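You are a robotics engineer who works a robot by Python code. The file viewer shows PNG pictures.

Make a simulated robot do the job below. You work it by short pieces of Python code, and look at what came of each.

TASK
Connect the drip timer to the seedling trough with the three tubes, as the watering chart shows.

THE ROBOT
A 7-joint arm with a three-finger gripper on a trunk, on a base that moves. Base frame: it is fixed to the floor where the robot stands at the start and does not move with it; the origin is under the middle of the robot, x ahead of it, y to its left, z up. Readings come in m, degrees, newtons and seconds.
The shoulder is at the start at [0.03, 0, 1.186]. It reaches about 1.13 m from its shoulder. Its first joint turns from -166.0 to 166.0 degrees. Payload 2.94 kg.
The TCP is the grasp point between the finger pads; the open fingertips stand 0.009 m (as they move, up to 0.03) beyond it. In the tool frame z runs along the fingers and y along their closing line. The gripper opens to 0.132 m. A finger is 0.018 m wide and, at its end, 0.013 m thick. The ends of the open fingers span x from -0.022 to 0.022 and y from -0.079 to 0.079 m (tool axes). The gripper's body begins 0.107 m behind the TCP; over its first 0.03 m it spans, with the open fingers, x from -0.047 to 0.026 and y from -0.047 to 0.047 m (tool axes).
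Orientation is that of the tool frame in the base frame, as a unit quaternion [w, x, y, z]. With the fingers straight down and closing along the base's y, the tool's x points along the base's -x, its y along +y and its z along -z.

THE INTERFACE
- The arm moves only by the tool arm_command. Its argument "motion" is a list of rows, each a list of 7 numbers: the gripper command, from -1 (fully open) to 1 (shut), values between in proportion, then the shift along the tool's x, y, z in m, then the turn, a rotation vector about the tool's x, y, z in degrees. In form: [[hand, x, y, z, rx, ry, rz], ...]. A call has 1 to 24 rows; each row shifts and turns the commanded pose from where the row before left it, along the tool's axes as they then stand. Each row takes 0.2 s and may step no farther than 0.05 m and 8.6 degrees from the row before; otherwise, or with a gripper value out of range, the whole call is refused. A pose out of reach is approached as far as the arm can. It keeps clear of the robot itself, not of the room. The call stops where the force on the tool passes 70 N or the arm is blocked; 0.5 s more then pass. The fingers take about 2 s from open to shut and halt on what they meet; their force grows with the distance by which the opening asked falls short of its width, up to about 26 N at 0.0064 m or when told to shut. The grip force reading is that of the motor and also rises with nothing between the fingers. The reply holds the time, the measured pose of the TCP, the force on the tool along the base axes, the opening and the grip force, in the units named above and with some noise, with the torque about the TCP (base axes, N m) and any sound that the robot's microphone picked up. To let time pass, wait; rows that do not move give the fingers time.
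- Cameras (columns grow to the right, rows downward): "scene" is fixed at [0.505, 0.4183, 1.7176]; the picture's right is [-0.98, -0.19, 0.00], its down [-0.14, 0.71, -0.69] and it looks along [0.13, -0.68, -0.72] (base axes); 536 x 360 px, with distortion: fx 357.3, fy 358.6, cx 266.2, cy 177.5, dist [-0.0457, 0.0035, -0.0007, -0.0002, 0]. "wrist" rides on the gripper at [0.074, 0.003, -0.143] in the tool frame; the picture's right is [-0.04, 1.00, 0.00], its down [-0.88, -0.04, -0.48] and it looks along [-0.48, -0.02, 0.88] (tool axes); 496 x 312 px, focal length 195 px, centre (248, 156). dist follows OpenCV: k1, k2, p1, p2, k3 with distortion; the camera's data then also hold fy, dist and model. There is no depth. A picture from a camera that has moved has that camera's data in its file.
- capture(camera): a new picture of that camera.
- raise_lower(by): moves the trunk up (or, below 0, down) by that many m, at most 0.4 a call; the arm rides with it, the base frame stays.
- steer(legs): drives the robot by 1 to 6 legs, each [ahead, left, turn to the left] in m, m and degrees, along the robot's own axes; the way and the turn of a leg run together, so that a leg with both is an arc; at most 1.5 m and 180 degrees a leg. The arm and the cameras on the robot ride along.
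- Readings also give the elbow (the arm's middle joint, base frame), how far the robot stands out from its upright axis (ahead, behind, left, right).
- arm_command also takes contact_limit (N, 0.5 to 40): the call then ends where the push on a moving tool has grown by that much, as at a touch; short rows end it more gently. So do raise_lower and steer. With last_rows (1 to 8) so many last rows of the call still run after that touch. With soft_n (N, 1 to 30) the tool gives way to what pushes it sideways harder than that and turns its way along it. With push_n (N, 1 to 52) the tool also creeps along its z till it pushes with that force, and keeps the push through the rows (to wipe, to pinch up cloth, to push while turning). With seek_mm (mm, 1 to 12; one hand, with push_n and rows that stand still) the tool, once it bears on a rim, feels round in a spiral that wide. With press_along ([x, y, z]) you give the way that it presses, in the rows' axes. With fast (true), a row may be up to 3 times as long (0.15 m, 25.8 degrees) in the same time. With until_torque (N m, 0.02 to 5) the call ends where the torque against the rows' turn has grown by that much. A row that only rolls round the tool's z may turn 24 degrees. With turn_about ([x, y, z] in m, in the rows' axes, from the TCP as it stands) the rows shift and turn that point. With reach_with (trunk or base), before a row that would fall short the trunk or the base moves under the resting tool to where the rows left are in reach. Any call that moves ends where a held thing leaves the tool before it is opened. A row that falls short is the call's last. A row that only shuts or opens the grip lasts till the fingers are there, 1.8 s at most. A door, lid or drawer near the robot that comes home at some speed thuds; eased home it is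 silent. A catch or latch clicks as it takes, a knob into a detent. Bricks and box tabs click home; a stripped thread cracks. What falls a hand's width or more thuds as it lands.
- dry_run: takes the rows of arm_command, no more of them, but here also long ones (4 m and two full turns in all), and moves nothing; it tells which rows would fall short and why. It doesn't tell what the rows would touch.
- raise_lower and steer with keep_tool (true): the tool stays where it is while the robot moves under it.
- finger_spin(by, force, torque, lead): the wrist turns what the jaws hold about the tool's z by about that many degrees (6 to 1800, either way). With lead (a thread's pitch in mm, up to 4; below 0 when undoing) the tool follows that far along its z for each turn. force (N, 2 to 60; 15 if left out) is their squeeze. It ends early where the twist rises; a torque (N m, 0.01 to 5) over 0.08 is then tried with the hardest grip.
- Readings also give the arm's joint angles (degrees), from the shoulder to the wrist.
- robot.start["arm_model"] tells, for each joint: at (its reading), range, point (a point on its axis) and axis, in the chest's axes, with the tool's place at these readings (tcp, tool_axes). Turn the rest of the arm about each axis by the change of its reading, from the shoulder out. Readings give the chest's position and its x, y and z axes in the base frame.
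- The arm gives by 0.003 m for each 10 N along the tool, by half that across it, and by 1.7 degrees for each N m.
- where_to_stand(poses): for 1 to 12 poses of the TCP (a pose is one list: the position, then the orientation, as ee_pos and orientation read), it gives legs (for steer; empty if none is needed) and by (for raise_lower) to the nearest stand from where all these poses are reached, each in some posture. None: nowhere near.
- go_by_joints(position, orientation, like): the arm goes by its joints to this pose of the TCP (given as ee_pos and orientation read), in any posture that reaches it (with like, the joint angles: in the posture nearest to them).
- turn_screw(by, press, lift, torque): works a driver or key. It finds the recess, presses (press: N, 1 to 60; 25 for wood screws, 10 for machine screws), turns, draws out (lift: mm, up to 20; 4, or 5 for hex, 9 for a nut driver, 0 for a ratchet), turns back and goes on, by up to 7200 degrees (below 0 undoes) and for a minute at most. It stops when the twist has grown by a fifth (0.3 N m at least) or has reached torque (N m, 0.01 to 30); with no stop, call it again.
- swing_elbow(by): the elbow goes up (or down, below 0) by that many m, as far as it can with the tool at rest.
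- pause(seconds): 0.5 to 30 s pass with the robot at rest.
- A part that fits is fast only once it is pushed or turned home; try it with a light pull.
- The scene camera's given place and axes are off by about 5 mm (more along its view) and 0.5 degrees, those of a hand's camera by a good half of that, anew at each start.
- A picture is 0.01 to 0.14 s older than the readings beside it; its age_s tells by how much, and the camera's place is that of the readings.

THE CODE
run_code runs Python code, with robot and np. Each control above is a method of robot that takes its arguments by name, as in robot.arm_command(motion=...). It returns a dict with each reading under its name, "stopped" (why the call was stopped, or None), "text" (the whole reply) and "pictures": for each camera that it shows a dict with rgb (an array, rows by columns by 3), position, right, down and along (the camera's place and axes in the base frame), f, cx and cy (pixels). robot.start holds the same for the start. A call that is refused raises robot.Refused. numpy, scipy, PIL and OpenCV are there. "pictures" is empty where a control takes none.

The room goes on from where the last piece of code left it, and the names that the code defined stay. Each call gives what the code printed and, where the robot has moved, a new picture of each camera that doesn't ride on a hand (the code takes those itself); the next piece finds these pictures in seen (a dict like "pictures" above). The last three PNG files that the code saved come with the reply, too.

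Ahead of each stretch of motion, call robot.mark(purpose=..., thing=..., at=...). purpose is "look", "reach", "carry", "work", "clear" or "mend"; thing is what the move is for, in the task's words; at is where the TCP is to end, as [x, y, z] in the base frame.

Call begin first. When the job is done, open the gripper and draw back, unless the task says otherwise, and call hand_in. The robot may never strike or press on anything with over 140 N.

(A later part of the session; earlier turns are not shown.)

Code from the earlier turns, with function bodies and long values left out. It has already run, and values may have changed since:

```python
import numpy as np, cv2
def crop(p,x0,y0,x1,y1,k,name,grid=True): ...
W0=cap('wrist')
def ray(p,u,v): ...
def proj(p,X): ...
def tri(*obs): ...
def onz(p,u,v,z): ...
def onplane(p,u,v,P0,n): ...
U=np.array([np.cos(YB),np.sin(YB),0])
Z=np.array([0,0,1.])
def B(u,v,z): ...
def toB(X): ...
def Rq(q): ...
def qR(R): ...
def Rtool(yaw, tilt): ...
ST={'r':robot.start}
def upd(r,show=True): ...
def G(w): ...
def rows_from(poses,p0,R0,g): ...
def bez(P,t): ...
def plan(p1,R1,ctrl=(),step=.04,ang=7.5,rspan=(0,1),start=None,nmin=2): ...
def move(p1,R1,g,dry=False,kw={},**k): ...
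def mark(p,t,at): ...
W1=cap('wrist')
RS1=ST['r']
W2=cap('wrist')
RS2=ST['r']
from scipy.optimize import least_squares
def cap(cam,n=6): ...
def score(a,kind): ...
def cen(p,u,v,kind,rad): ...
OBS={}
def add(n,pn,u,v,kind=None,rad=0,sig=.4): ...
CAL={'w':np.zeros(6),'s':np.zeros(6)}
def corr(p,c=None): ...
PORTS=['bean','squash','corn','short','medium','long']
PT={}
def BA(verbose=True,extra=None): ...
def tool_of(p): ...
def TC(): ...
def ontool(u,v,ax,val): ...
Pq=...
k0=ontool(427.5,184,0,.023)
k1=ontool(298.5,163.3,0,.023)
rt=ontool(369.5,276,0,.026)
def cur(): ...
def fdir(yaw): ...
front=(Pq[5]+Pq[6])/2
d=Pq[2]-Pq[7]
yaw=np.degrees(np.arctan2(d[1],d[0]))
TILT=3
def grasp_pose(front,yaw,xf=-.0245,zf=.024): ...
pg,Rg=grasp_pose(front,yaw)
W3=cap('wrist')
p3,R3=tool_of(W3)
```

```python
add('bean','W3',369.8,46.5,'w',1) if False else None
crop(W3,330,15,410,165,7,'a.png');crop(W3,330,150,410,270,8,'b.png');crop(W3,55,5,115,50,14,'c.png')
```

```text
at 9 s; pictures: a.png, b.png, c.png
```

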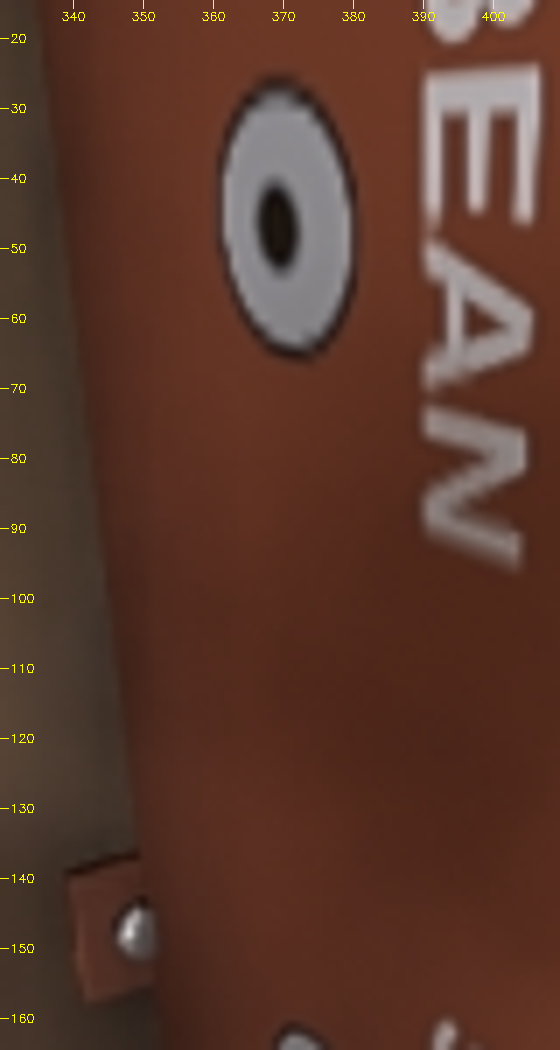

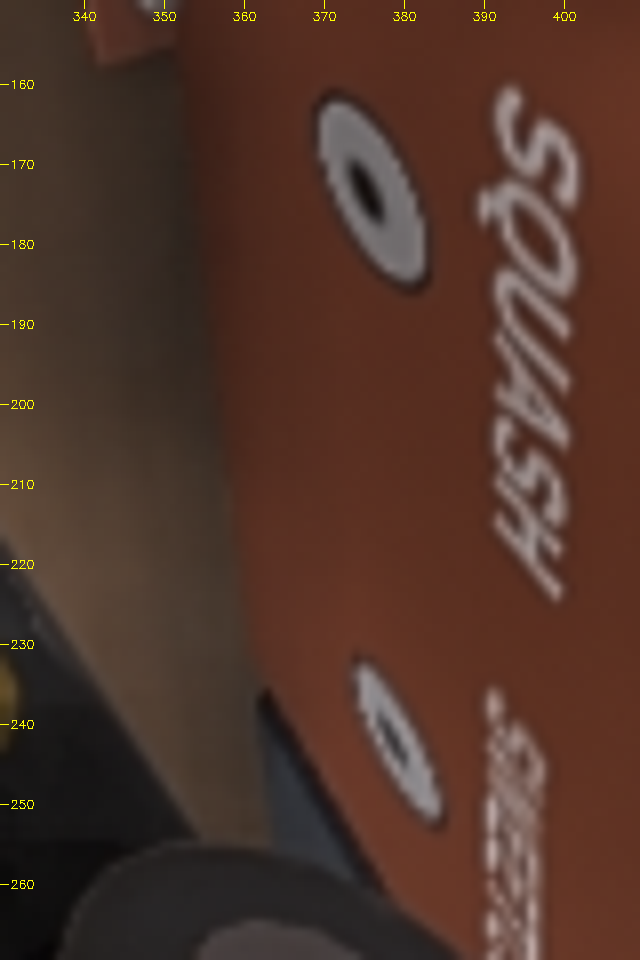

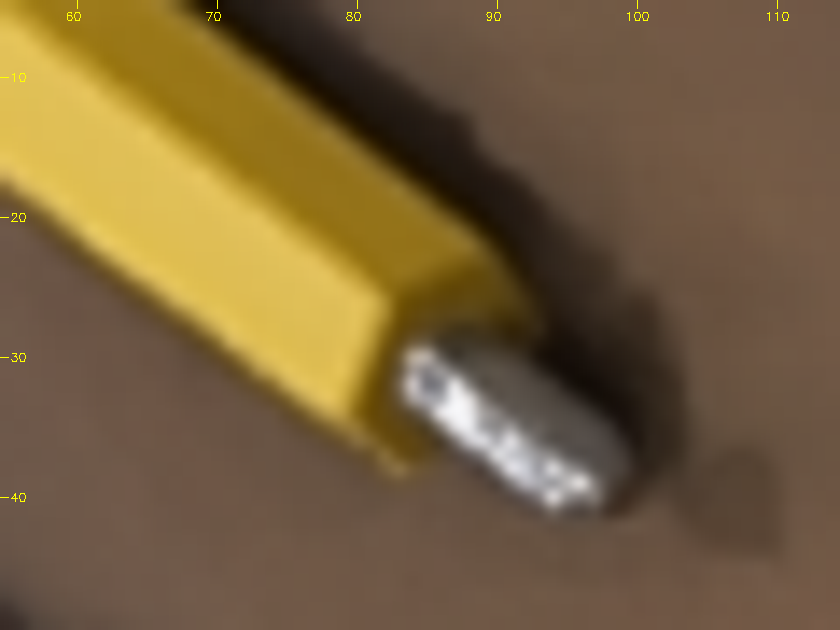

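```python
add('bean','W3',369.3,46.9);add('squash','W3',375.2,173.2);add('corn','W3',378.7,242.1);add('screw','W3',349,147.3)
add('y2n','W2',116.6,19.3,sig=.8);add('y2n','W3',86.3,30.8,sig=.8)
add('tab1','W2',314.7,113.2,sig=.6);add('tab1','W3',339,139.3,sig=.6);add('tab2','W2',316.6,129,sig=.6);add('tab2','W3',341.9,157.6,sig=.6)
BA()
p3,R3=tool_of(W3)
zc=PT['b2'][2];c=corr(W3)
for uv,z in[((246.5,138.6),zc+.006),((247.9,161.4),zc+.006),((248.4,165.8),zc),((239.3,136.6),zc),((253.3,136),zc),((241.2,157.8),zc),((254.2,157.3),zc)]: print(R3.inv().apply(onz(c,*uv,z)-p3))
print('single',ontool(231,133.8,1,-.013),ontool(231,133.8,0,.009),'rear',ontool(258.5,119,0,.022))
```

```text
cost 7.084494286108397 w [ 0.0022 -0.0012 -0.0003] [0.0392 0.2031 0.0444] sd [0.0019 0.002  0.0026] [0.1939 0.1801 0.2233] 
s [-0.0011  0.0027 -0.011 ] [ 0.0502  0.16   -0.0551]
b2 [0.7742 0.0044 0.869 ] [0.0013 0.0015 0.0036]
b1 [ 0.8159 -0.0091  0.869 ] [0.0018 0.0021 0.0036]
r1 [ 0.7199 -0.0446  0.869 ] [0.0015 0.0019 0.0036]
r2 [ 0.6779 -0.0584  0.869 ] [0.0014 0.0019 0.0036]
y1 [0.7311 0.1723 0.869 ] [0.0015 0.0014 0.0036]
y2 [0.692  0.1524 0.869 ] [0.0014 0.0013 0.0036]
bean [0.8756 0.0644 0.9107] [0.0017 0.0017 0.0033]
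squash [ 0.8756 -0.0359  0.9107] [0.0017 0.002  0.0033]
corn [ 0.8756 -0.1362  0.9107] [0.0018 0.0024 0.0033]
short [ 0.8774 -0.2249  0.9092] [0.0028 0.0063 0.0059]
medium [ 0.8775 -0.273   0.9092] [0.0027 0.0067 0.0059]
long [ 0.8776 -0.3212  0.9092] [0.0028 0.0072 0.0059]
screw [ 0.874  -0.0358  0.8642] [0.0016 0.0026 0.0043]
ttf [ 0.8772 -0.1831  0.9611] [0.0021 0.0036 0.0036]
y2n [0.6981 0.1414 0.87  ] [0.0013 0.0011 0.0034]
b2tf [ 0.7701 -0.0089  0.8726] [0.0026 0.0027 0.0064]
b2tb [0.7785 0.0171 0.8742] [0.0024 0.0025 0.0073]
b2j [0.7803 0.024  0.869 ] [0.0025 0.0025 0.0082]
b1tb [0.82   0.005  0.8757] [0.0016 0.0029 0.0062]
tab1 [ 0.8667 -0.0248  0.8604] [0.0016 0.0046 0.0073]
tab2 [ 0.865  -0.0454  0.8654] [0.0016 0.0049 0.0069]
[0.0007 0.0012 0.0304]
[-0.0254  0.0014  0.0317]
[-0.0346  0.0016  0.0382]
[ 0.0006 -0.0059  0.0364]
[0.0006 0.0079 0.0364]
[-0.0241 -0.0056  0.0377]
[-0.0242  0.0081  0.0377]
single [ 0.0071 -0.013   0.0285] [ 0.009  -0.0125  0.0236] rear [0.022  0.0128 0.0228]
at 9 s; pictures: none, as the robot has not moved
```

```python
def rel(steps,g,R=None,**kw):
    # steps: list of base-frame shifts
    R=R or cur()[1]
    return upd(robot.arm_command(motion=[[float(g[i] if hasattr(g,'__len__') else g)]+[float(a) for a in R.inv().apply(s)]+[0,0,0] for i,s in enumerate(steps)],**kw))
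side=R3.apply([0,.001,0])
r=rel([-Z*.003+side/2]*2+[-Z*.001]*14,G(.026),contact_limit=3)
print(r['text'])
W4=cap('wrist');crop(W4,190,80,310,190,10,'a.png');print(toB(tool_of(W4)[0]))
```

```text
stopped stopped in row 13: the force on the tool changed by as much as was asked; the commanded pose now lies on the row's line, as far along as the tool got | t 12.2 B [0.7794 0.018  0.8907] F(B) [ 1.2949 -0.5684  0.7   ] T [0.01, 0.01, -0.01] open 0.0255 gf 0.0 q [16.6, 27.0, 31.2, 84.8, -4.3, 37.7, 116.6] elbow [0.4962 0.0042 1.4666]
clock: 12.2
ee_pos: [0.7327, -0.2663, 0.8907]
orientation: [0.012, 0.905, 0.425, -0.022]
wrist_force: [1.0, -1.0, 0.7]
wrist_torque: [0.01, 0.01, -0.01]
opening: 0.0255
grip_force: 0.0
joint angles: [16.6, 27.0, 31.2, 84.8, -4.3, 37.7, 116.6]
elbow: [0.4638, -0.1763, 1.4666]
joints allow a turn about the tool's z of: [50.0, -280.0]
trunk travel left (down, up): [-0.25, 0.29]
robot x, y, heading: [0.1358, -0.0887, 0.3]
stands out: [0.675, 0.285, 0.273, 0.27]
chest position: [0.1406, -0.0864, 1.1846]
chest axes: [[1.0, 0.0017, -0.0052], [-0.0017, 1.0, 0.0005], [0.0052, -0.0005, 1.0]]
stopped in row 13: the force on the tool changed by as much as was asked; the commanded pose now lies on the row's line, as far along as the tool got
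[0.7789 0.019  0.8904]
at 12 s; pictures: scene, a.png
```

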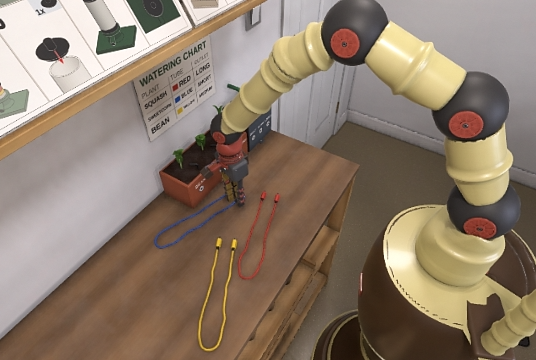

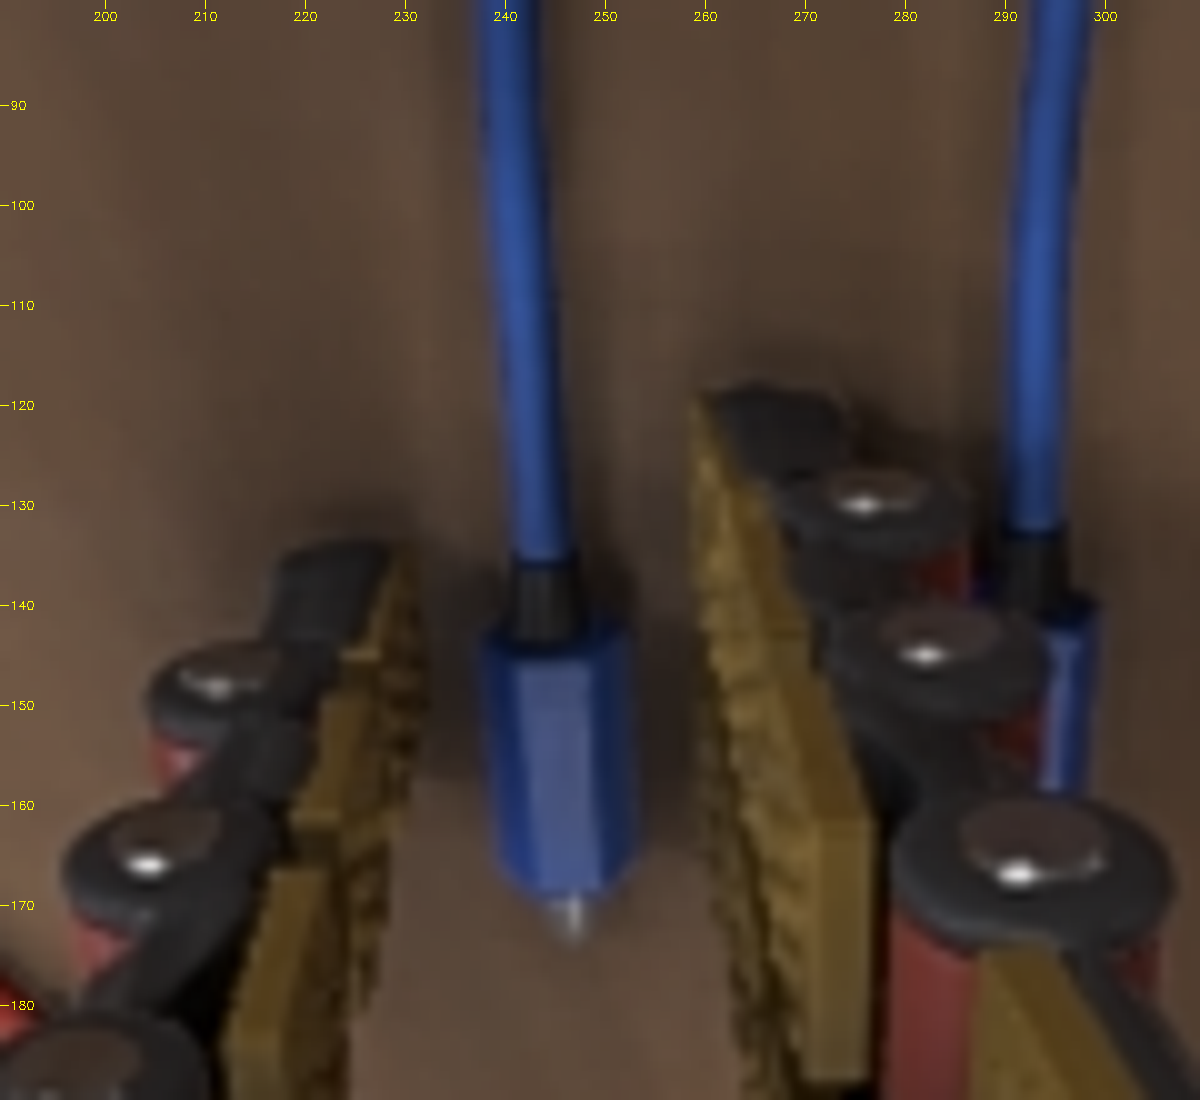

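```python
ZT=.860;ZP=ZT+.0062
EX=lambda D:[np.array([(D['b2'][2]-ZP)/.0012])]
add('b2tf','W4',246.2,169.5);add('b2tb','W4',244.8,145.3);add('b2j','W4',243.8,135.8)
BA(extra=EX)
p4,R4=tool_of(W4);c=corr(W4);zc=ZP
for uv,z in[((244.8,145.3),zc+.006),((246.2,169.5),zc+.006),((246.8,173.7),zc),((237.3,142.8),zc),((252.5,142),zc),((239,165.8),zc),((253,165.3),zc)]: print(R4.inv().apply(onz(c,*uv,z)-p4))
print('single',ontool(231,133.8,2,.029),ontool(232.5,151.5,2,.029),'rear',ontool(258.5,119,2,.029))
print('open single',ontool(166.3,146.2,1,-.066),ontool(170.7,163,1,-.066))
print('open rear',ontool(326.5,124.5,1,.066),ontool(324.3,145,1,.066),'front',ontool(323,153.5,1,.066),ontool(320,169.5,1,.066))
print([proj(TC(),[x,.013,.029]) for x in(.022,.004,-.004,-.022)])
a=dict(W4);a['rgb']=np.clip(W4['rgb'].astype(float)*2,0,255).astype(np.uint8);crop(a,225,110,285,190,14,'a.png')
```

```text
cost 9.136065845555782 w [ 0.0029 -0.0016  0.0009] [0.0998 0.1648 0.0115] sd [0.0018 0.0016 0.0017] [0.1919 0.178  0.2222] 
s [-0.001   0.0031 -0.0122] [ 0.0204  0.1637 -0.0855]
b2 [0.7744 0.0039 0.8665] [0.0014 0.0014 0.0011]
b1 [ 0.8164 -0.0096  0.8664] [0.0018 0.002  0.0013]
r1 [ 0.7202 -0.0453  0.8664] [0.0015 0.0017 0.0013]
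r2 [ 0.6781 -0.0592  0.8664] [0.0014 0.0017 0.0013]
y1 [0.7314 0.1722 0.8665] [0.0015 0.0014 0.0013]
y2 [0.6921 0.1522 0.8665] [0.0014 0.0013 0.0013]
bean [0.8764 0.0642 0.9085] [0.0016 0.0017 0.0018]
squash [ 0.8762 -0.0364  0.9085] [0.0017 0.0019 0.0018]
corn [ 0.8762 -0.137   0.9085] [0.0018 0.0023 0.0018]
short [ 0.8779 -0.2256  0.9072] [0.0028 0.0063 0.0053]
medium [ 0.878  -0.2739  0.9072] [0.0027 0.0067 0.0053]
long [ 0.8782 -0.3222  0.9072] [0.0028 0.0072 0.0053]
screw [ 0.8747 -0.0365  0.8615] [0.0016 0.0025 0.003 ]
ttf [ 0.8778 -0.1837  0.9592] [0.0021 0.0035 0.0025]
y2n [0.698  0.1416 0.8681] [0.0013 0.0011 0.0022]
b2tf [ 0.77   -0.0097  0.8693] [0.0023 0.0023 0.0047]
b2tb [0.7781 0.0152 0.8678] [0.0022 0.0022 0.0057]
b2j [0.7798 0.0223 0.8626] [0.0023 0.0022 0.0065]
b1tb [0.8204 0.0044 0.8728] [0.0016 0.0028 0.0055]
tab1 [ 0.8674 -0.0254  0.8577] [0.0016 0.0046 0.0068]
tab2 [ 0.8657 -0.0461  0.8627] [0.0016 0.0049 0.0063]
[-0.      0.0002  0.0182]
[-0.0266  0.0002  0.0195]
[-0.0358  0.0003  0.026 ]
[ 0.0001 -0.0068  0.0242]
[0.0002 0.0073 0.0242]
[-0.0257 -0.007   0.0255]
[-0.0257  0.007   0.0255]
single [ 0.0074 -0.0124  0.029 ] [-0.0112 -0.0125  0.029 ] rear [0.0204 0.0135 0.029 ]
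open single [ 0.0067 -0.066   0.0087] [-0.0097 -0.066   0.0085]
open rear [0.0209 0.066  0.0058] [0.0039 0.066  0.0039] front [-0.0039  0.066   0.0039] [-0.0205  0.066   0.005 ]
[array([257.8708, 117.3243]), array([258.2669, 135.977 ]), array([258.4313, 143.7216]), array([258.7781, 160.0503])]
at 12 s; pictures: a.png
```

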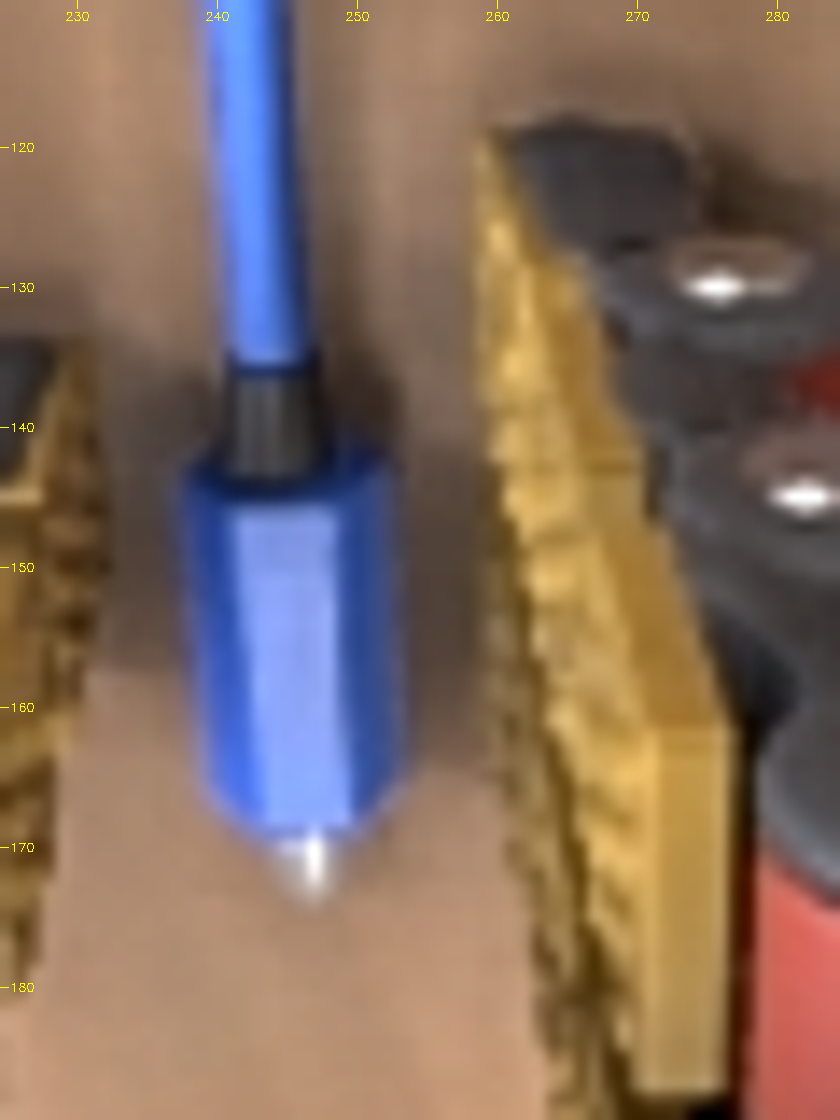

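```python
r=upd(robot.arm_command(motion=[[G(.022),-.0012,0,0,0,0,0],[1,0,0,0,0,0,0],[1,0,0,0,0,0,0]]))
W5=cap('wrist');a=dict(W5);a['rgb']=np.clip(W5['rgb'].astype(float)*1.8,0,255).astype(np.uint8);crop(a,205,105,295,195,12,'a.png');print(toB(tool_of(W5)[0]))
```

```text
stopped None | t 13.4 B [0.7798 0.0165 0.8902] F(B) [ 0.2906 -0.7454 -0.5   ] T [-0.03, -0.01, -0.01] open 0.0134 gf 26.2 q [16.8, 27.1, 31.3, 84.8, -4.3, 37.7, 116.3] elbow [0.4982 0.0033 1.4695]
[0.7789 0.0162 0.8909]
at 13 s; pictures: scene, a.png
```

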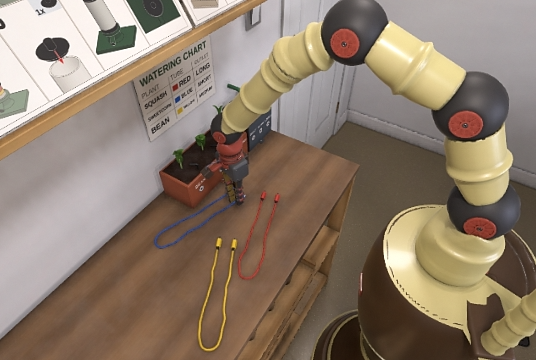

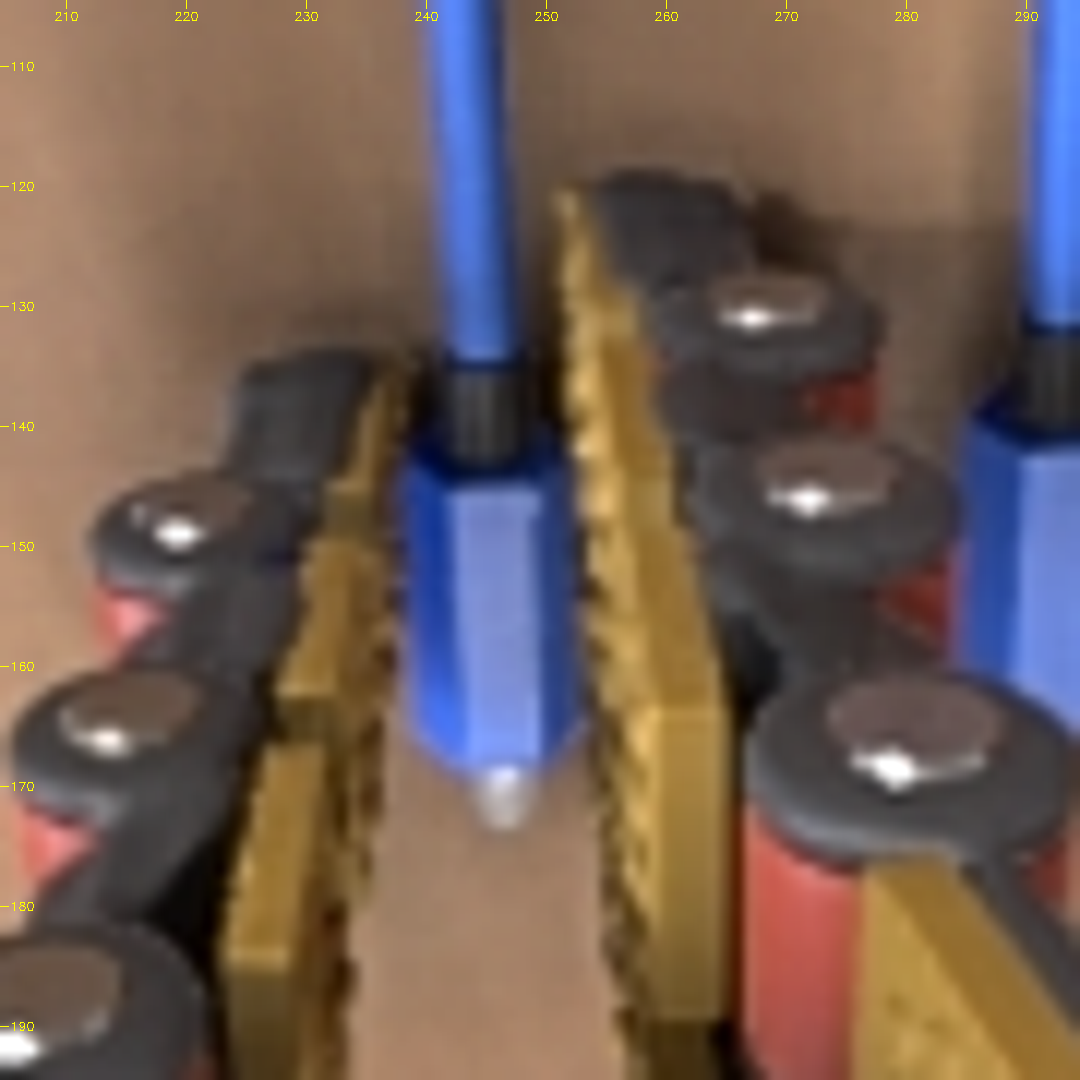

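```python
NOSE=np.array([-.0352,0,.0253]);YF=-21.4
Ri=Rtool(YF,TILT)
def ins_pose(port,gap,nose=None,R=None):
    R=R or Ri; return port-U*gap-R.apply(NOSE if nose is None else nose)
pi_=ins_pose(B(.878,-.2256,.908),.018);print(toB(pi_))
p0,_=cur()
mark('carry','blue tube',ins_pose(B(.878,-.2256,.908),-.009))
r=move(pi_,Ri,1,ctrl=[p0+Z*.07,B(.78,-.2256,.94)],rspan=(.12,.92),step=.03,ang=7)
W6=cap('wrist');S6=cap('scene')
def bright(p,k=1.8):
    a=dict(p);a['rgb']=np.clip(p['rgb'].astype(float)*k,0,255).astype(np.uint8);return a
crop(W6,0,0,496,312,3,'a.png');crop(bright(W6,1.3),195,120,305,230,10,'b.png');crop(S6,140,90,320,270,6,'c.png')
```

```text
[ 0.8235 -0.2255  0.9314]
stopped None | t 19.3 B [ 0.8229 -0.2246  0.9317] F(B) [-0.0363  0.0932  0.1   ] T [0.0, -0.01, -0.01] open 0.0138 gf 26.3 q [39.6, 31.3, 25.9, 77.2, 1.3, 42.2, -19.1] elbow [ 0.4935 -0.1223  1.4641]
at 19 s; pictures: scene, a.png, b.png, c.png
```

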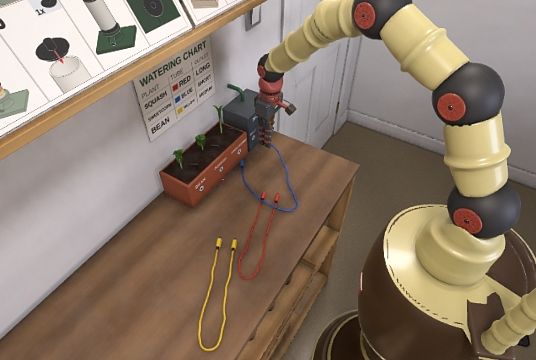

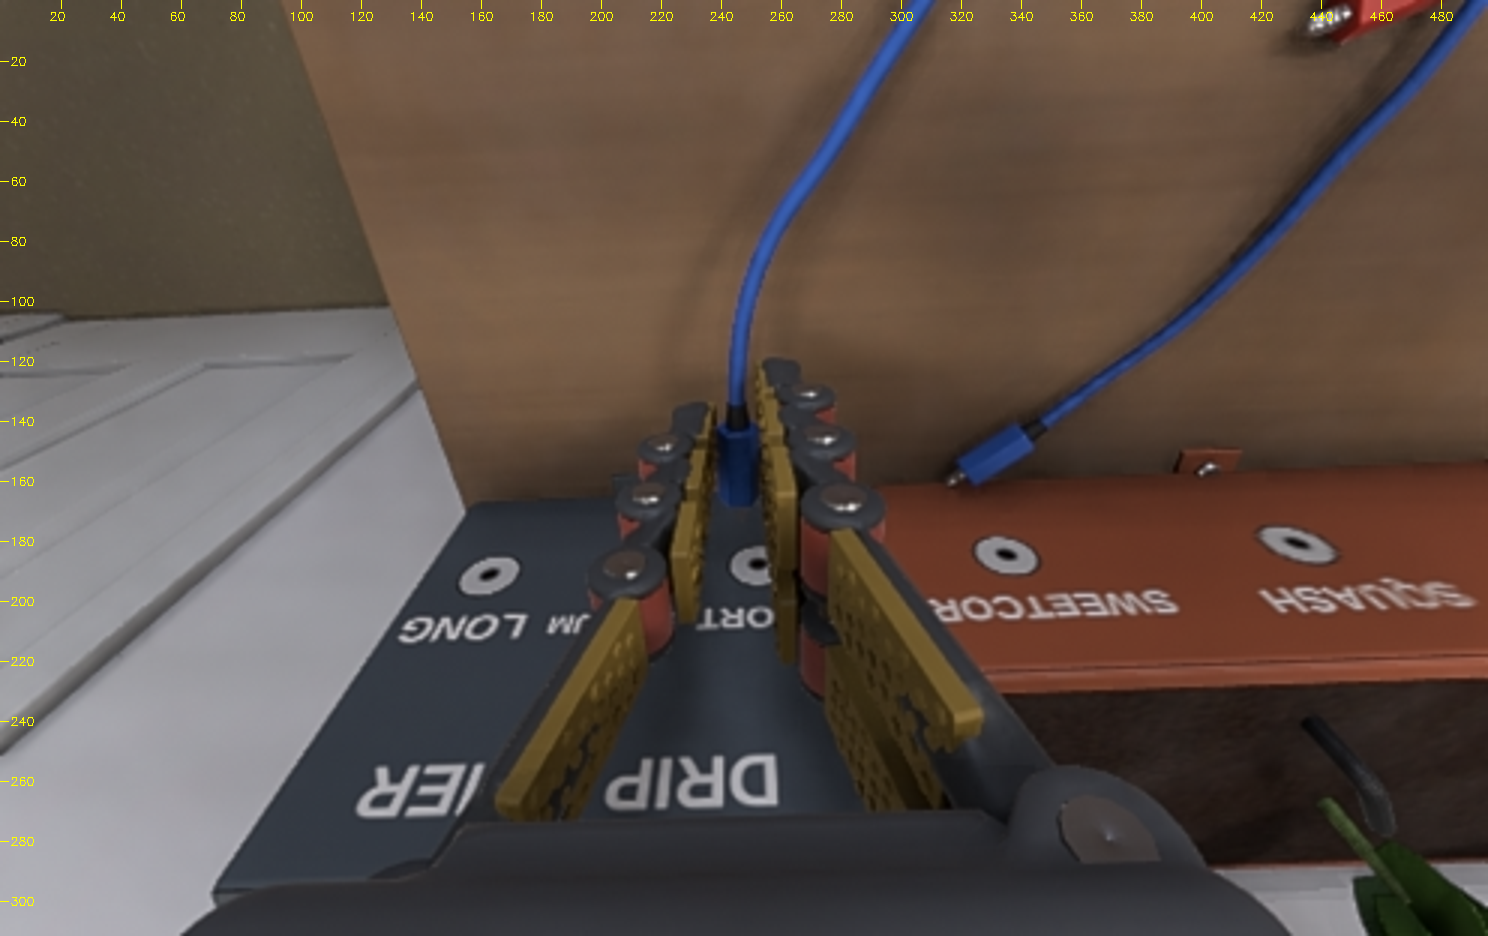

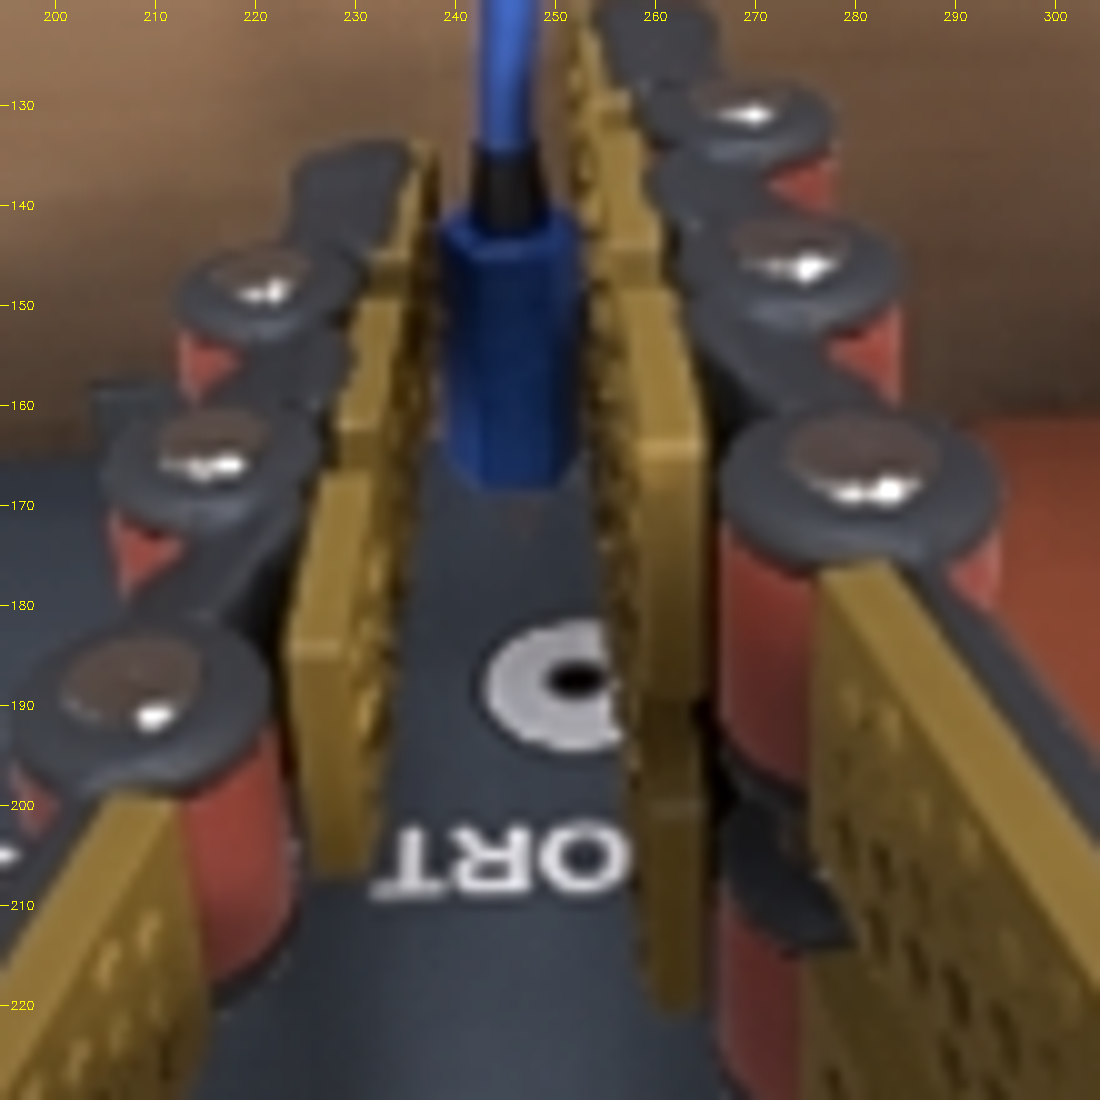

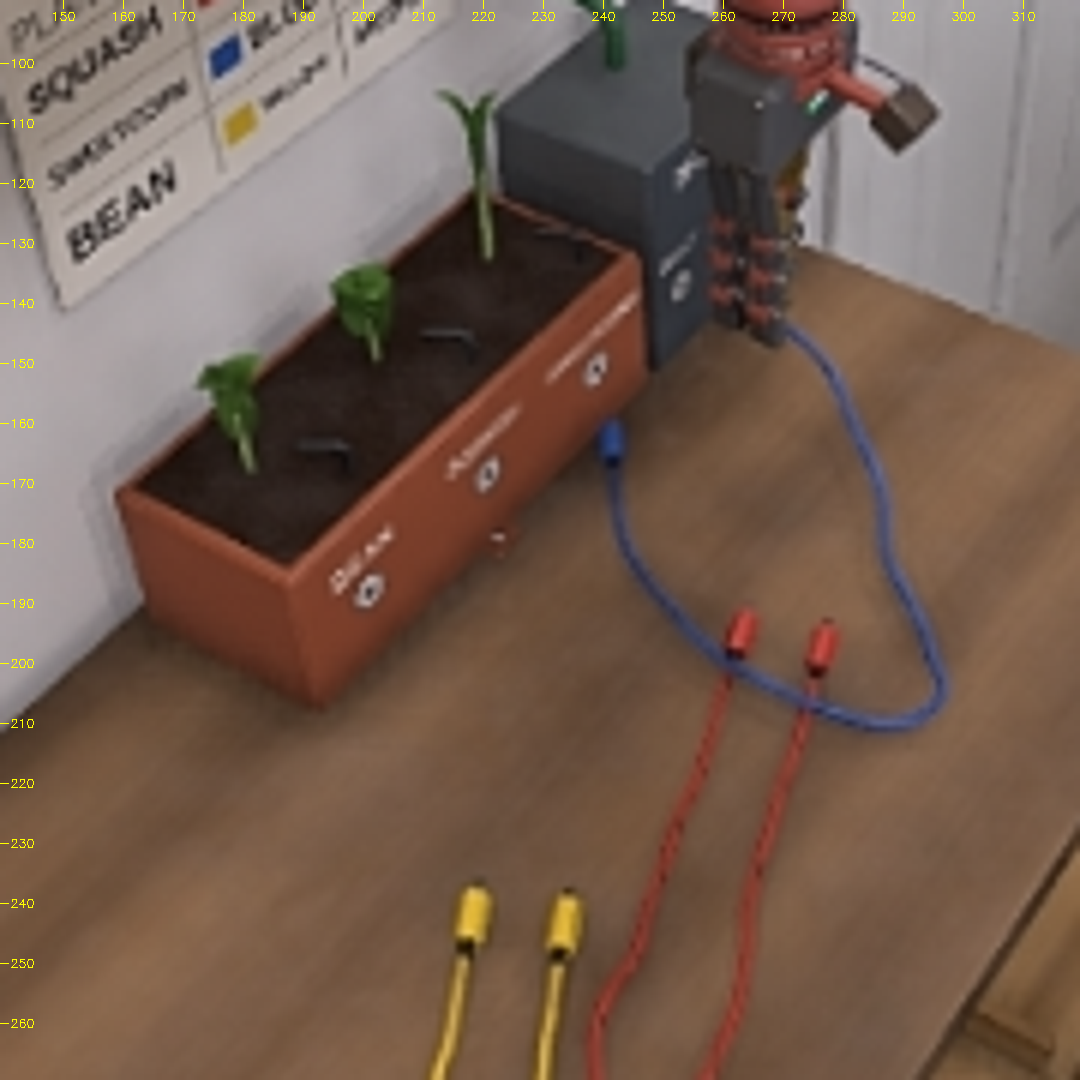

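```python
def hole(p,u,v,rad=4.2):
    s=p['rgb'].astype(float).mean(2);k=8
    x0,y0=int(u)-9,int(v)-9
    big=cv2.resize(s[y0:y0+19,x0:x0+19].astype(np.float32),None,fx=k,fy=k,interpolation=cv2.INTER_CUBIC)
    yy,xx=np.mgrid[:19*k,:19*k];xx=(xx+.5)/k-.5+x0;yy=(yy+.5)/k-.5+y0
    d=np.hypot(xx-u,yy-v);lo=big[d<2].min();hi=np.percentile(big[d<rad+1],80)
    n,lab=cv2.connectedComponents((big<(lo+hi)/2).astype(np.uint8));i=np.argmin(np.where(d<2,big,1e9));m=lab==lab.ravel()[i]
    if m.sum()>k*k*150: print('hole leak');return u,v
    return round(float(xx[m].mean()),2),round(float(yy[m].mean()),2)
def addh(n,pn,u,v,sig=.25):
    c=hole(globals()[pn],u,v);OBS.setdefault(n,{})[pn]=(c[0],c[1],sig);print(n,pn,c)
for a in[('short',252.2,187.5),('long',163,191),('corn',335.3,184.3),('squash',432,180.7)]: addh(a[0],'W6',*a[1:])
for a in[('bean',369.3,46.9),('squash',375.2,173.2)]: addh(a[0],'W3',*a[1:])
CAMS={}
def BA(verbose=True,extra=EX,show=PORTS):
    names=[n for n in OBS if len(OBS[n])>1]
    X0=np.array([PT[n] if n in PT else tri(*[(corr(globals()[pn]),o[0],o[1]) for pn,o in OBS[n].items()])[0] for n in names])
    pns=sorted({pn for n in names for pn in OBS[n]})
    def res(x,rep=False):
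        cw,cs=x[:6],x[6:12];dp=x[12:12+6*len(pns)].reshape(-1,6);X=x[12+6*len(pns):].reshape(-1,3);D=dict(zip(names,X))
        cams={pn:corr(corr(globals()[pn],cs if pn[0]=='S' else cw),dp[i]) for i,pn in enumerate(pns)}
        if rep: CAMS.update(cams)
        o=[cw[:3]/.003,cw[3:]/np.radians(.35),cs[:3]/[.005,.005,.008],cs[3:]/np.radians(.5)]
        for i,pn in enumerate(pns): o+=[dp[i,:3]/(1e-5 if pn[0]=='S' else .0009),dp[i,3:]/(1e-5 if pn[0]=='S' else .002)]
        for n in names:
            for pn,(u,v,s) in OBS[n].items():
                e=proj(cams[pn],D[n])-[u,v];o.append(e/s)
                if rep and np.abs(e).max()>2*s: print('  res',n,pn,e)
        zs=np.array([D[n][2] for n in('b1','b2','r1','r2','y1','y2')]);o.append((zs-zs.mean())/.0005)
        for grp in(PORTS[:3],PORTS[3:]):
            P=np.array([D[n] for n in grp]);o.append((P[0]+P[2]-2*P[1])/.0002);o.append((P[:,2]-P[:,2].mean())/.0001)
        if extra: o+=extra(D)
        return np.concatenate(o)
    s=least_squares(res,np.r_[CAL['w'],CAL['s'],np.zeros(6*len(pns)),X0.ravel()],x_scale=.001,loss='soft_l1',f_scale=2,max_nfev=25)
    CAL['w'],CAL['s']=s.x[:6],s.x[6:12];PT.update(zip(names,s.x[12+6*len(pns):].reshape(-1,3)))
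    res(s.x,True);sd=np.sqrt(np.diag(np.linalg.inv(s.jac.T@s.jac)))
    print('cost',s.cost,'w',CAL['w'][:3],np.degrees(CAL['w'][3:]),'s',CAL['s'][:3],np.degrees(CAL['s'][3:]))
    for i,n in enumerate(names):
        if n in show: print(n,toB(PT[n]),sd[12+6*len(pns)+3*i:][:3])
def cam2tool(c,X):
    t=TC();d=X-c['position'];return t['position']+t['right']*(d@c['right'])+t['down']*(d@c['down'])+t['along']*(d@c['along'])
BA()
for a,b in(('bean','corn'),('short','long')):
    d=PT[a]-PT[b];print('face yaw',np.degrees(np.arctan2(d[1],d[0]))-90,np.linalg.norm(d))
c=CAMS['W6'];print('short in tool',cam2tool(c,PT['short']))
for uv in[(152.5,183),(155.3,168.5),(200,166),(300,161.3),(380,158),(480,153.5)]: print(toB(onz(c,*uv,ZT)))
crop(bright(W6,1.3),140,150,230,220,12,'a.png');crop(bright(W6,1.3),290,125,450,205,8,'b.png');crop(bright(W6,2.8),230,130,265,185,20,'c.png')
```

```text
hole leak
short W6 (252.2, 187.5)
long W6 (162.7, 191.04)
corn W6 (335.04, 184.39)
squash W6 (431.93, 180.62)
bean W3 (369.23, 47.0)
squash W3 (375.3, 173.48)
cost 8.231805054935158 w [ 0.0015 -0.0034  0.001 ] [-0.038   0.3629 -0.0943] s [-0.0008  0.0033 -0.0097] [-0.0234  0.088  -0.163 ]
bean [0.8752 0.0662 0.9092] [0.0008 0.0008 0.0017]
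squash [ 0.8756 -0.0339  0.9092] [0.0007 0.0007 0.0017]
corn [ 0.876  -0.1339  0.9092] [0.0008 0.0008 0.0017]
short [ 0.8765 -0.221   0.9091] [0.0012 0.0012 0.0022]
medium [ 0.8768 -0.2689  0.9091] [0.0012 0.0015 0.0022]
long [ 0.8771 -0.3168  0.9091] [0.0012 0.0019 0.0022]
face yaw -21.065706192380517 0.20015298927694308
face yaw -20.955094681791266 0.09584621342932928
short in tool [-0.0518  0.0047  0.0257]
[ 0.9047 -0.3565  0.86  ]
[ 0.881  -0.3457  0.86  ]
[ 0.8797 -0.2872  0.86  ]
[ 0.8781 -0.159   0.86  ]
[ 0.8776 -0.0585  0.86  ]
[0.8764 0.0646 0.86  ]
at 19 s; pictures: a.png, b.png, c.png
```

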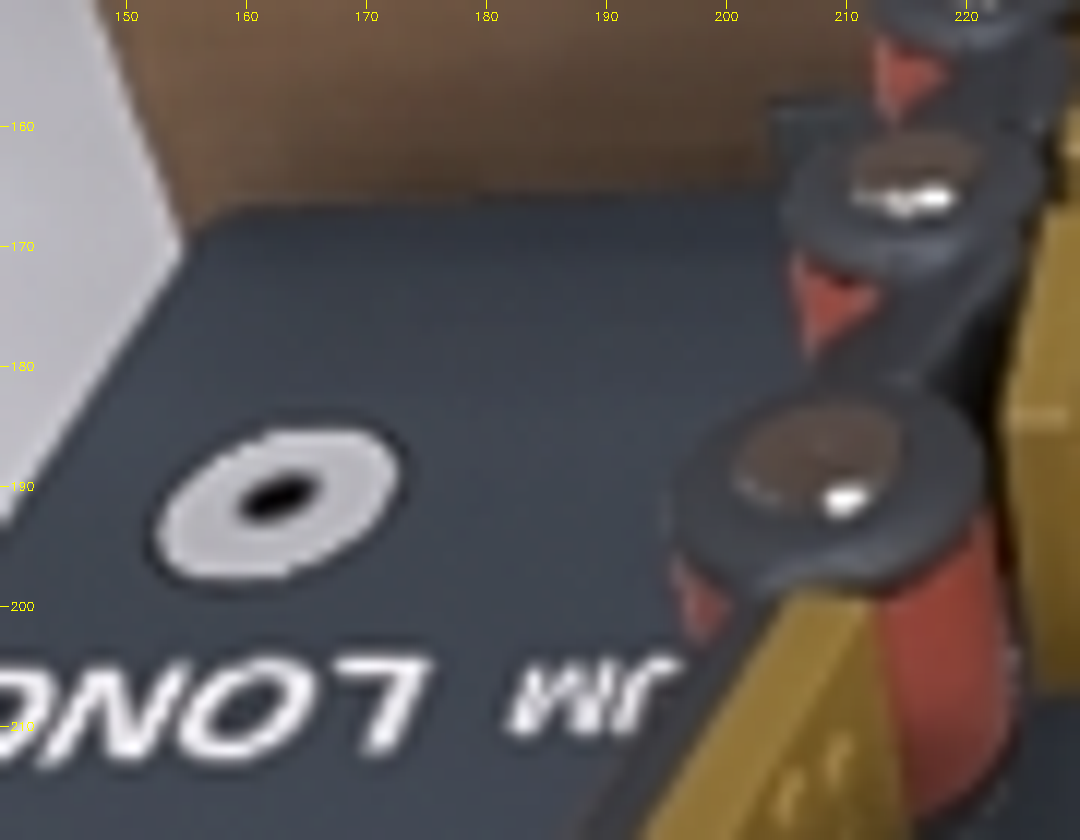

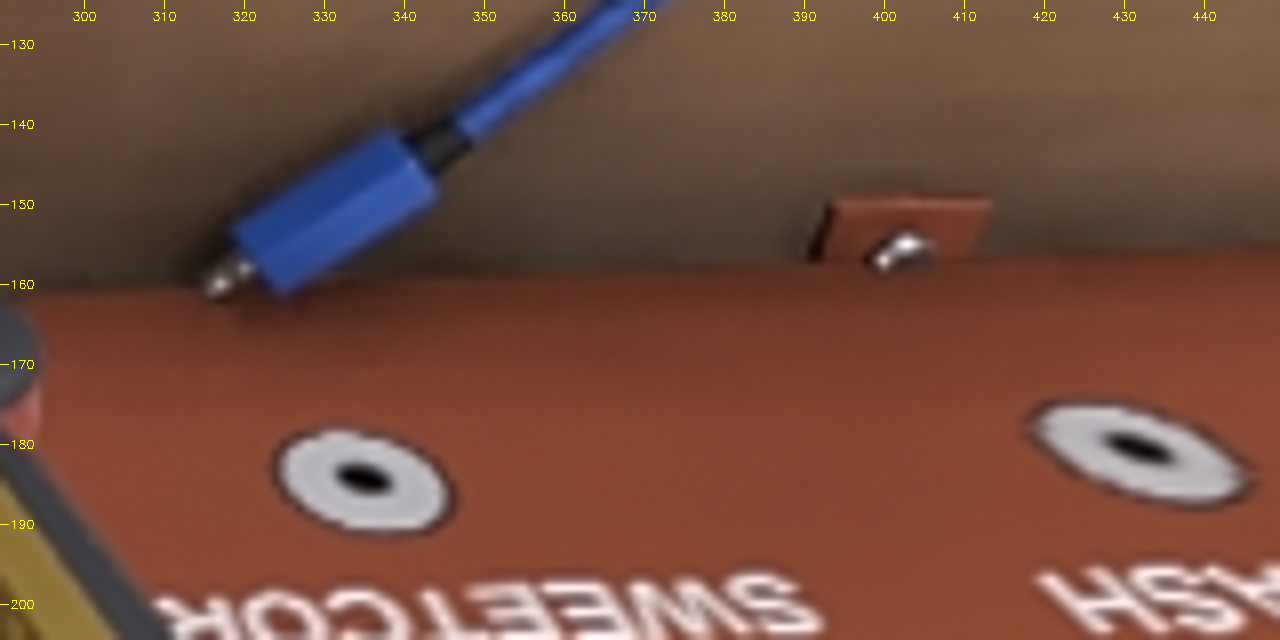

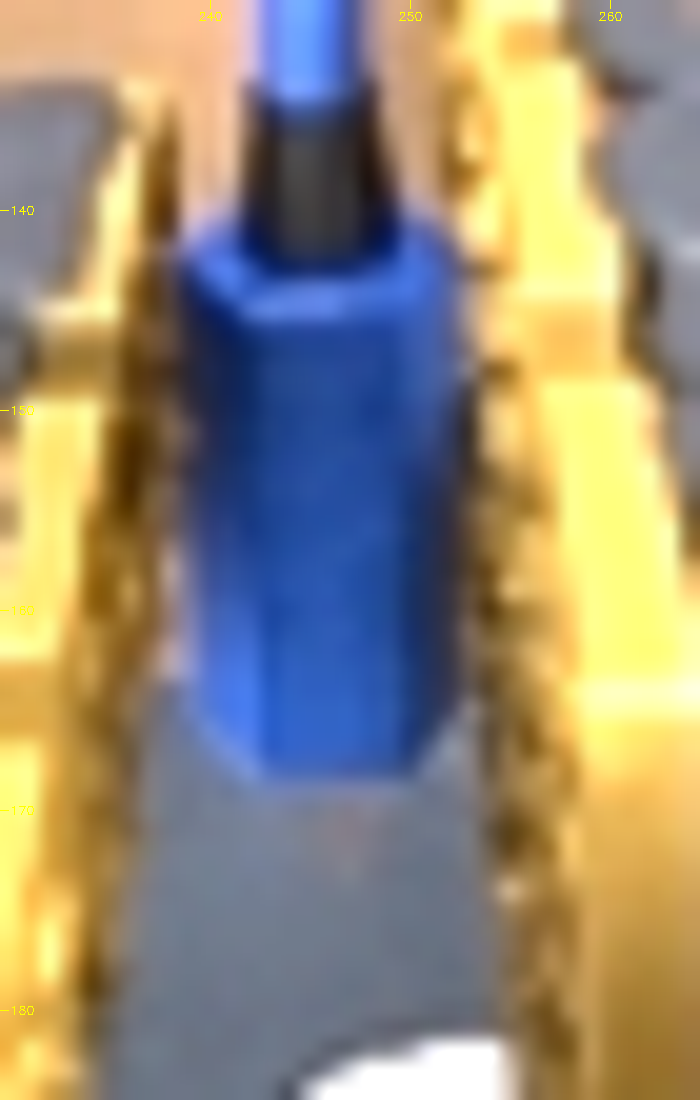

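```python
YF=-21.05;Ri=Rtool(YF,TILT)
c4=CAMS['W4']
zt=cam2tool(c4,onz(c4,245,155,ZP+.0003));print('plug axis in tool',zt)
AX=np.array([-np.cos(np.radians(TILT)),0,np.sin(np.radians(TILT))]);UP=np.array([-np.sin(np.radians(TILT)),0,-np.cos(np.radians(TILT))])
HA=float(zt@UP)-.0003   # level of the plug axis along UP in the tool frame
def onlev(u,v,h):
    o,d=ray(TC(),u,v);return o+d*(h-o@UP)/(d@UP)
def inhand(tf,tb):
    a=onlev(*tf,HA+.0062)-UP*.0062;b=onlev(*tb,HA+.0062)-UP*.0062;d=(a-b)/np.linalg.norm(a-b)
    print('body front',a,'back',b,'len',np.linalg.norm(a-b),'yaw in hand',np.degrees(np.arcsin(d[1])));return a,d
fr,dd=inhand((246.1,168.4),(245.4,145.2))
print(onlev(246.4,173.3,HA))
nose=fr+dd*.0095
pt=cam2tool(CAMS['W6'],PT['short']);e=pt-nose;print('nose',nose,'along',e@AX,'left',e[1],'up',e@UP)
print('tool now',np.degrees((Ri.inv()*tool_of(W6)[1]).as_rotvec()),np.degrees((Ri.inv()*Rq(ST['r']['orientation'])).as_rotvec()))
def trel(ds,g,**kw): return upd(robot.arm_command(motion=[[float(g[i] if hasattr(g,'__len__') else g)]+[float(a) for a in d]+[0,0,0] for i,d in enumerate(ds)],**kw))
s=e-AX*.004
r=trel([s*.4,s*.4,s*.2],1)
W7=cap('wrist');crop(bright(W7,1.8),220,130,275,200,16,'a.png')
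```

```text
plug axis in tool [-0.0119 -0.001   0.0248]
body front [-0.0235 -0.0004  0.0257] back [0.0019 0.0001 0.0244] len 0.025381943895450152 yaw in hand -1.2225523597203887
[-0.0339 -0.0006  0.0263]
nose [-0.0329 -0.0006  0.0262] along 0.018774256959346432 left 0.005366729429811568 up 0.0015057478083140864
tool now [ 0.1957 -0.1159  0.2338] [ 0.1422 -0.0558  0.3969]
stopped None | t 20.1 B [ 0.8389 -0.219   0.9329] F(B) [-0.4564  0.8954 -0.6   ] T [0.02, -0.01, -0.01] open 0.0138 gf 26.0 q [38.7, 32.9, 25.0, 75.2, 1.2, 43.6, -18.0] elbow [ 0.5017 -0.1195  1.4573]
at 20 s; pictures: scene, a.png
```

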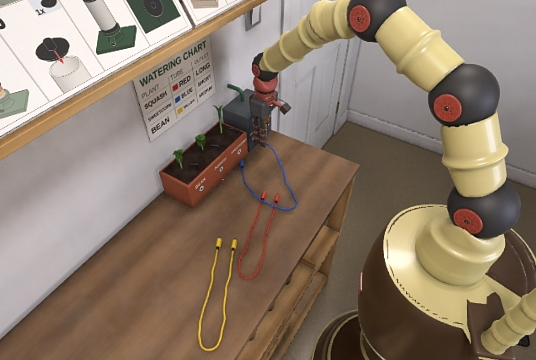

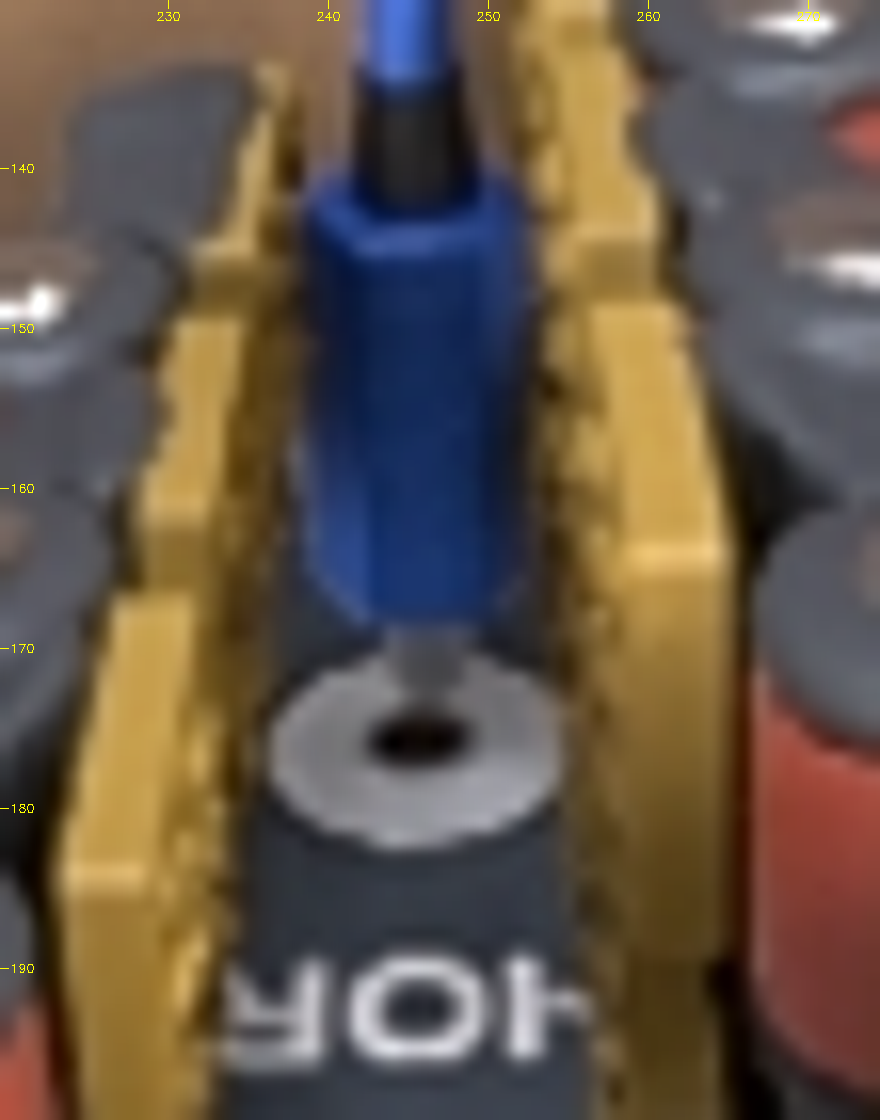

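```python
addh('short','W7',245.6,175.8)
print('hole at axis level',onlev(*OBS['short']['W7'][:2],HA))
Y=np.array([0,1.,0])
r=trel([AX*.001-Y*.0007]+[AX*.001]*15,1,contact_limit=8);print(r['text'])
W8=cap('wrist');crop(bright(W8,1.8),220,130,275,200,16,'a.png');print(toB(tool_of(W8)[0]))
```

```text
short W7 (245.77, 175.62)
hole at axis level [-0.0368 -0.0014  0.0264]
stopped stopped in row 14: the force on the tool changed by as much as was asked; the commanded pose now lies on the row's line, as far along as the tool got | t 23.4 B [ 0.849  -0.2189  0.933 ] F(B) [-2.6672  0.7847  1.1   ] T [0.03, 0.03, 0.01] open 0.0138 gf 26.4 q [38.6, 34.4, 24.4, 73.5, 1.3, 44.6, -18.0] elbow [ 0.5123 -0.1217  1.4498]
clock: 23.4
ee_pos: [0.7115, -0.5124, 0.933]
orientation: [0.026, 0.185, 0.982, -0.005]
wrist_force: [-2.2, 1.7, 1.1]
wrist_torque: [0.03, 0.03, 0.01]
opening: 0.0138
grip_force: 26.4
joint angles: [38.6, 34.4, 24.4, 73.5, 1.3, 44.6, -18.0]
elbow: [0.4331, -0.2995, 1.4498]
joints allow a turn about the tool's z of: [190.0, -150.0]
trunk travel left (down, up): [-0.25, 0.29]
robot x, y, heading: [0.1358, -0.0887, 0.3]
stands out: [0.627, 0.285, 0.27, 0.487]
chest position: [0.1404, -0.0883, 1.1858]
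chest axes: [[1.0, 0.0018, -0.0046], [-0.0018, 1.0, 0.0022], [0.0046, -0.0022, 1.0]]
stopped in row 14: the force on the tool changed by as much as was asked; the commanded pose now lies on the row's line, as far along as the tool got
[ 0.8476 -0.2185  0.9339]
at 23 s; pictures: scene, a.png
```

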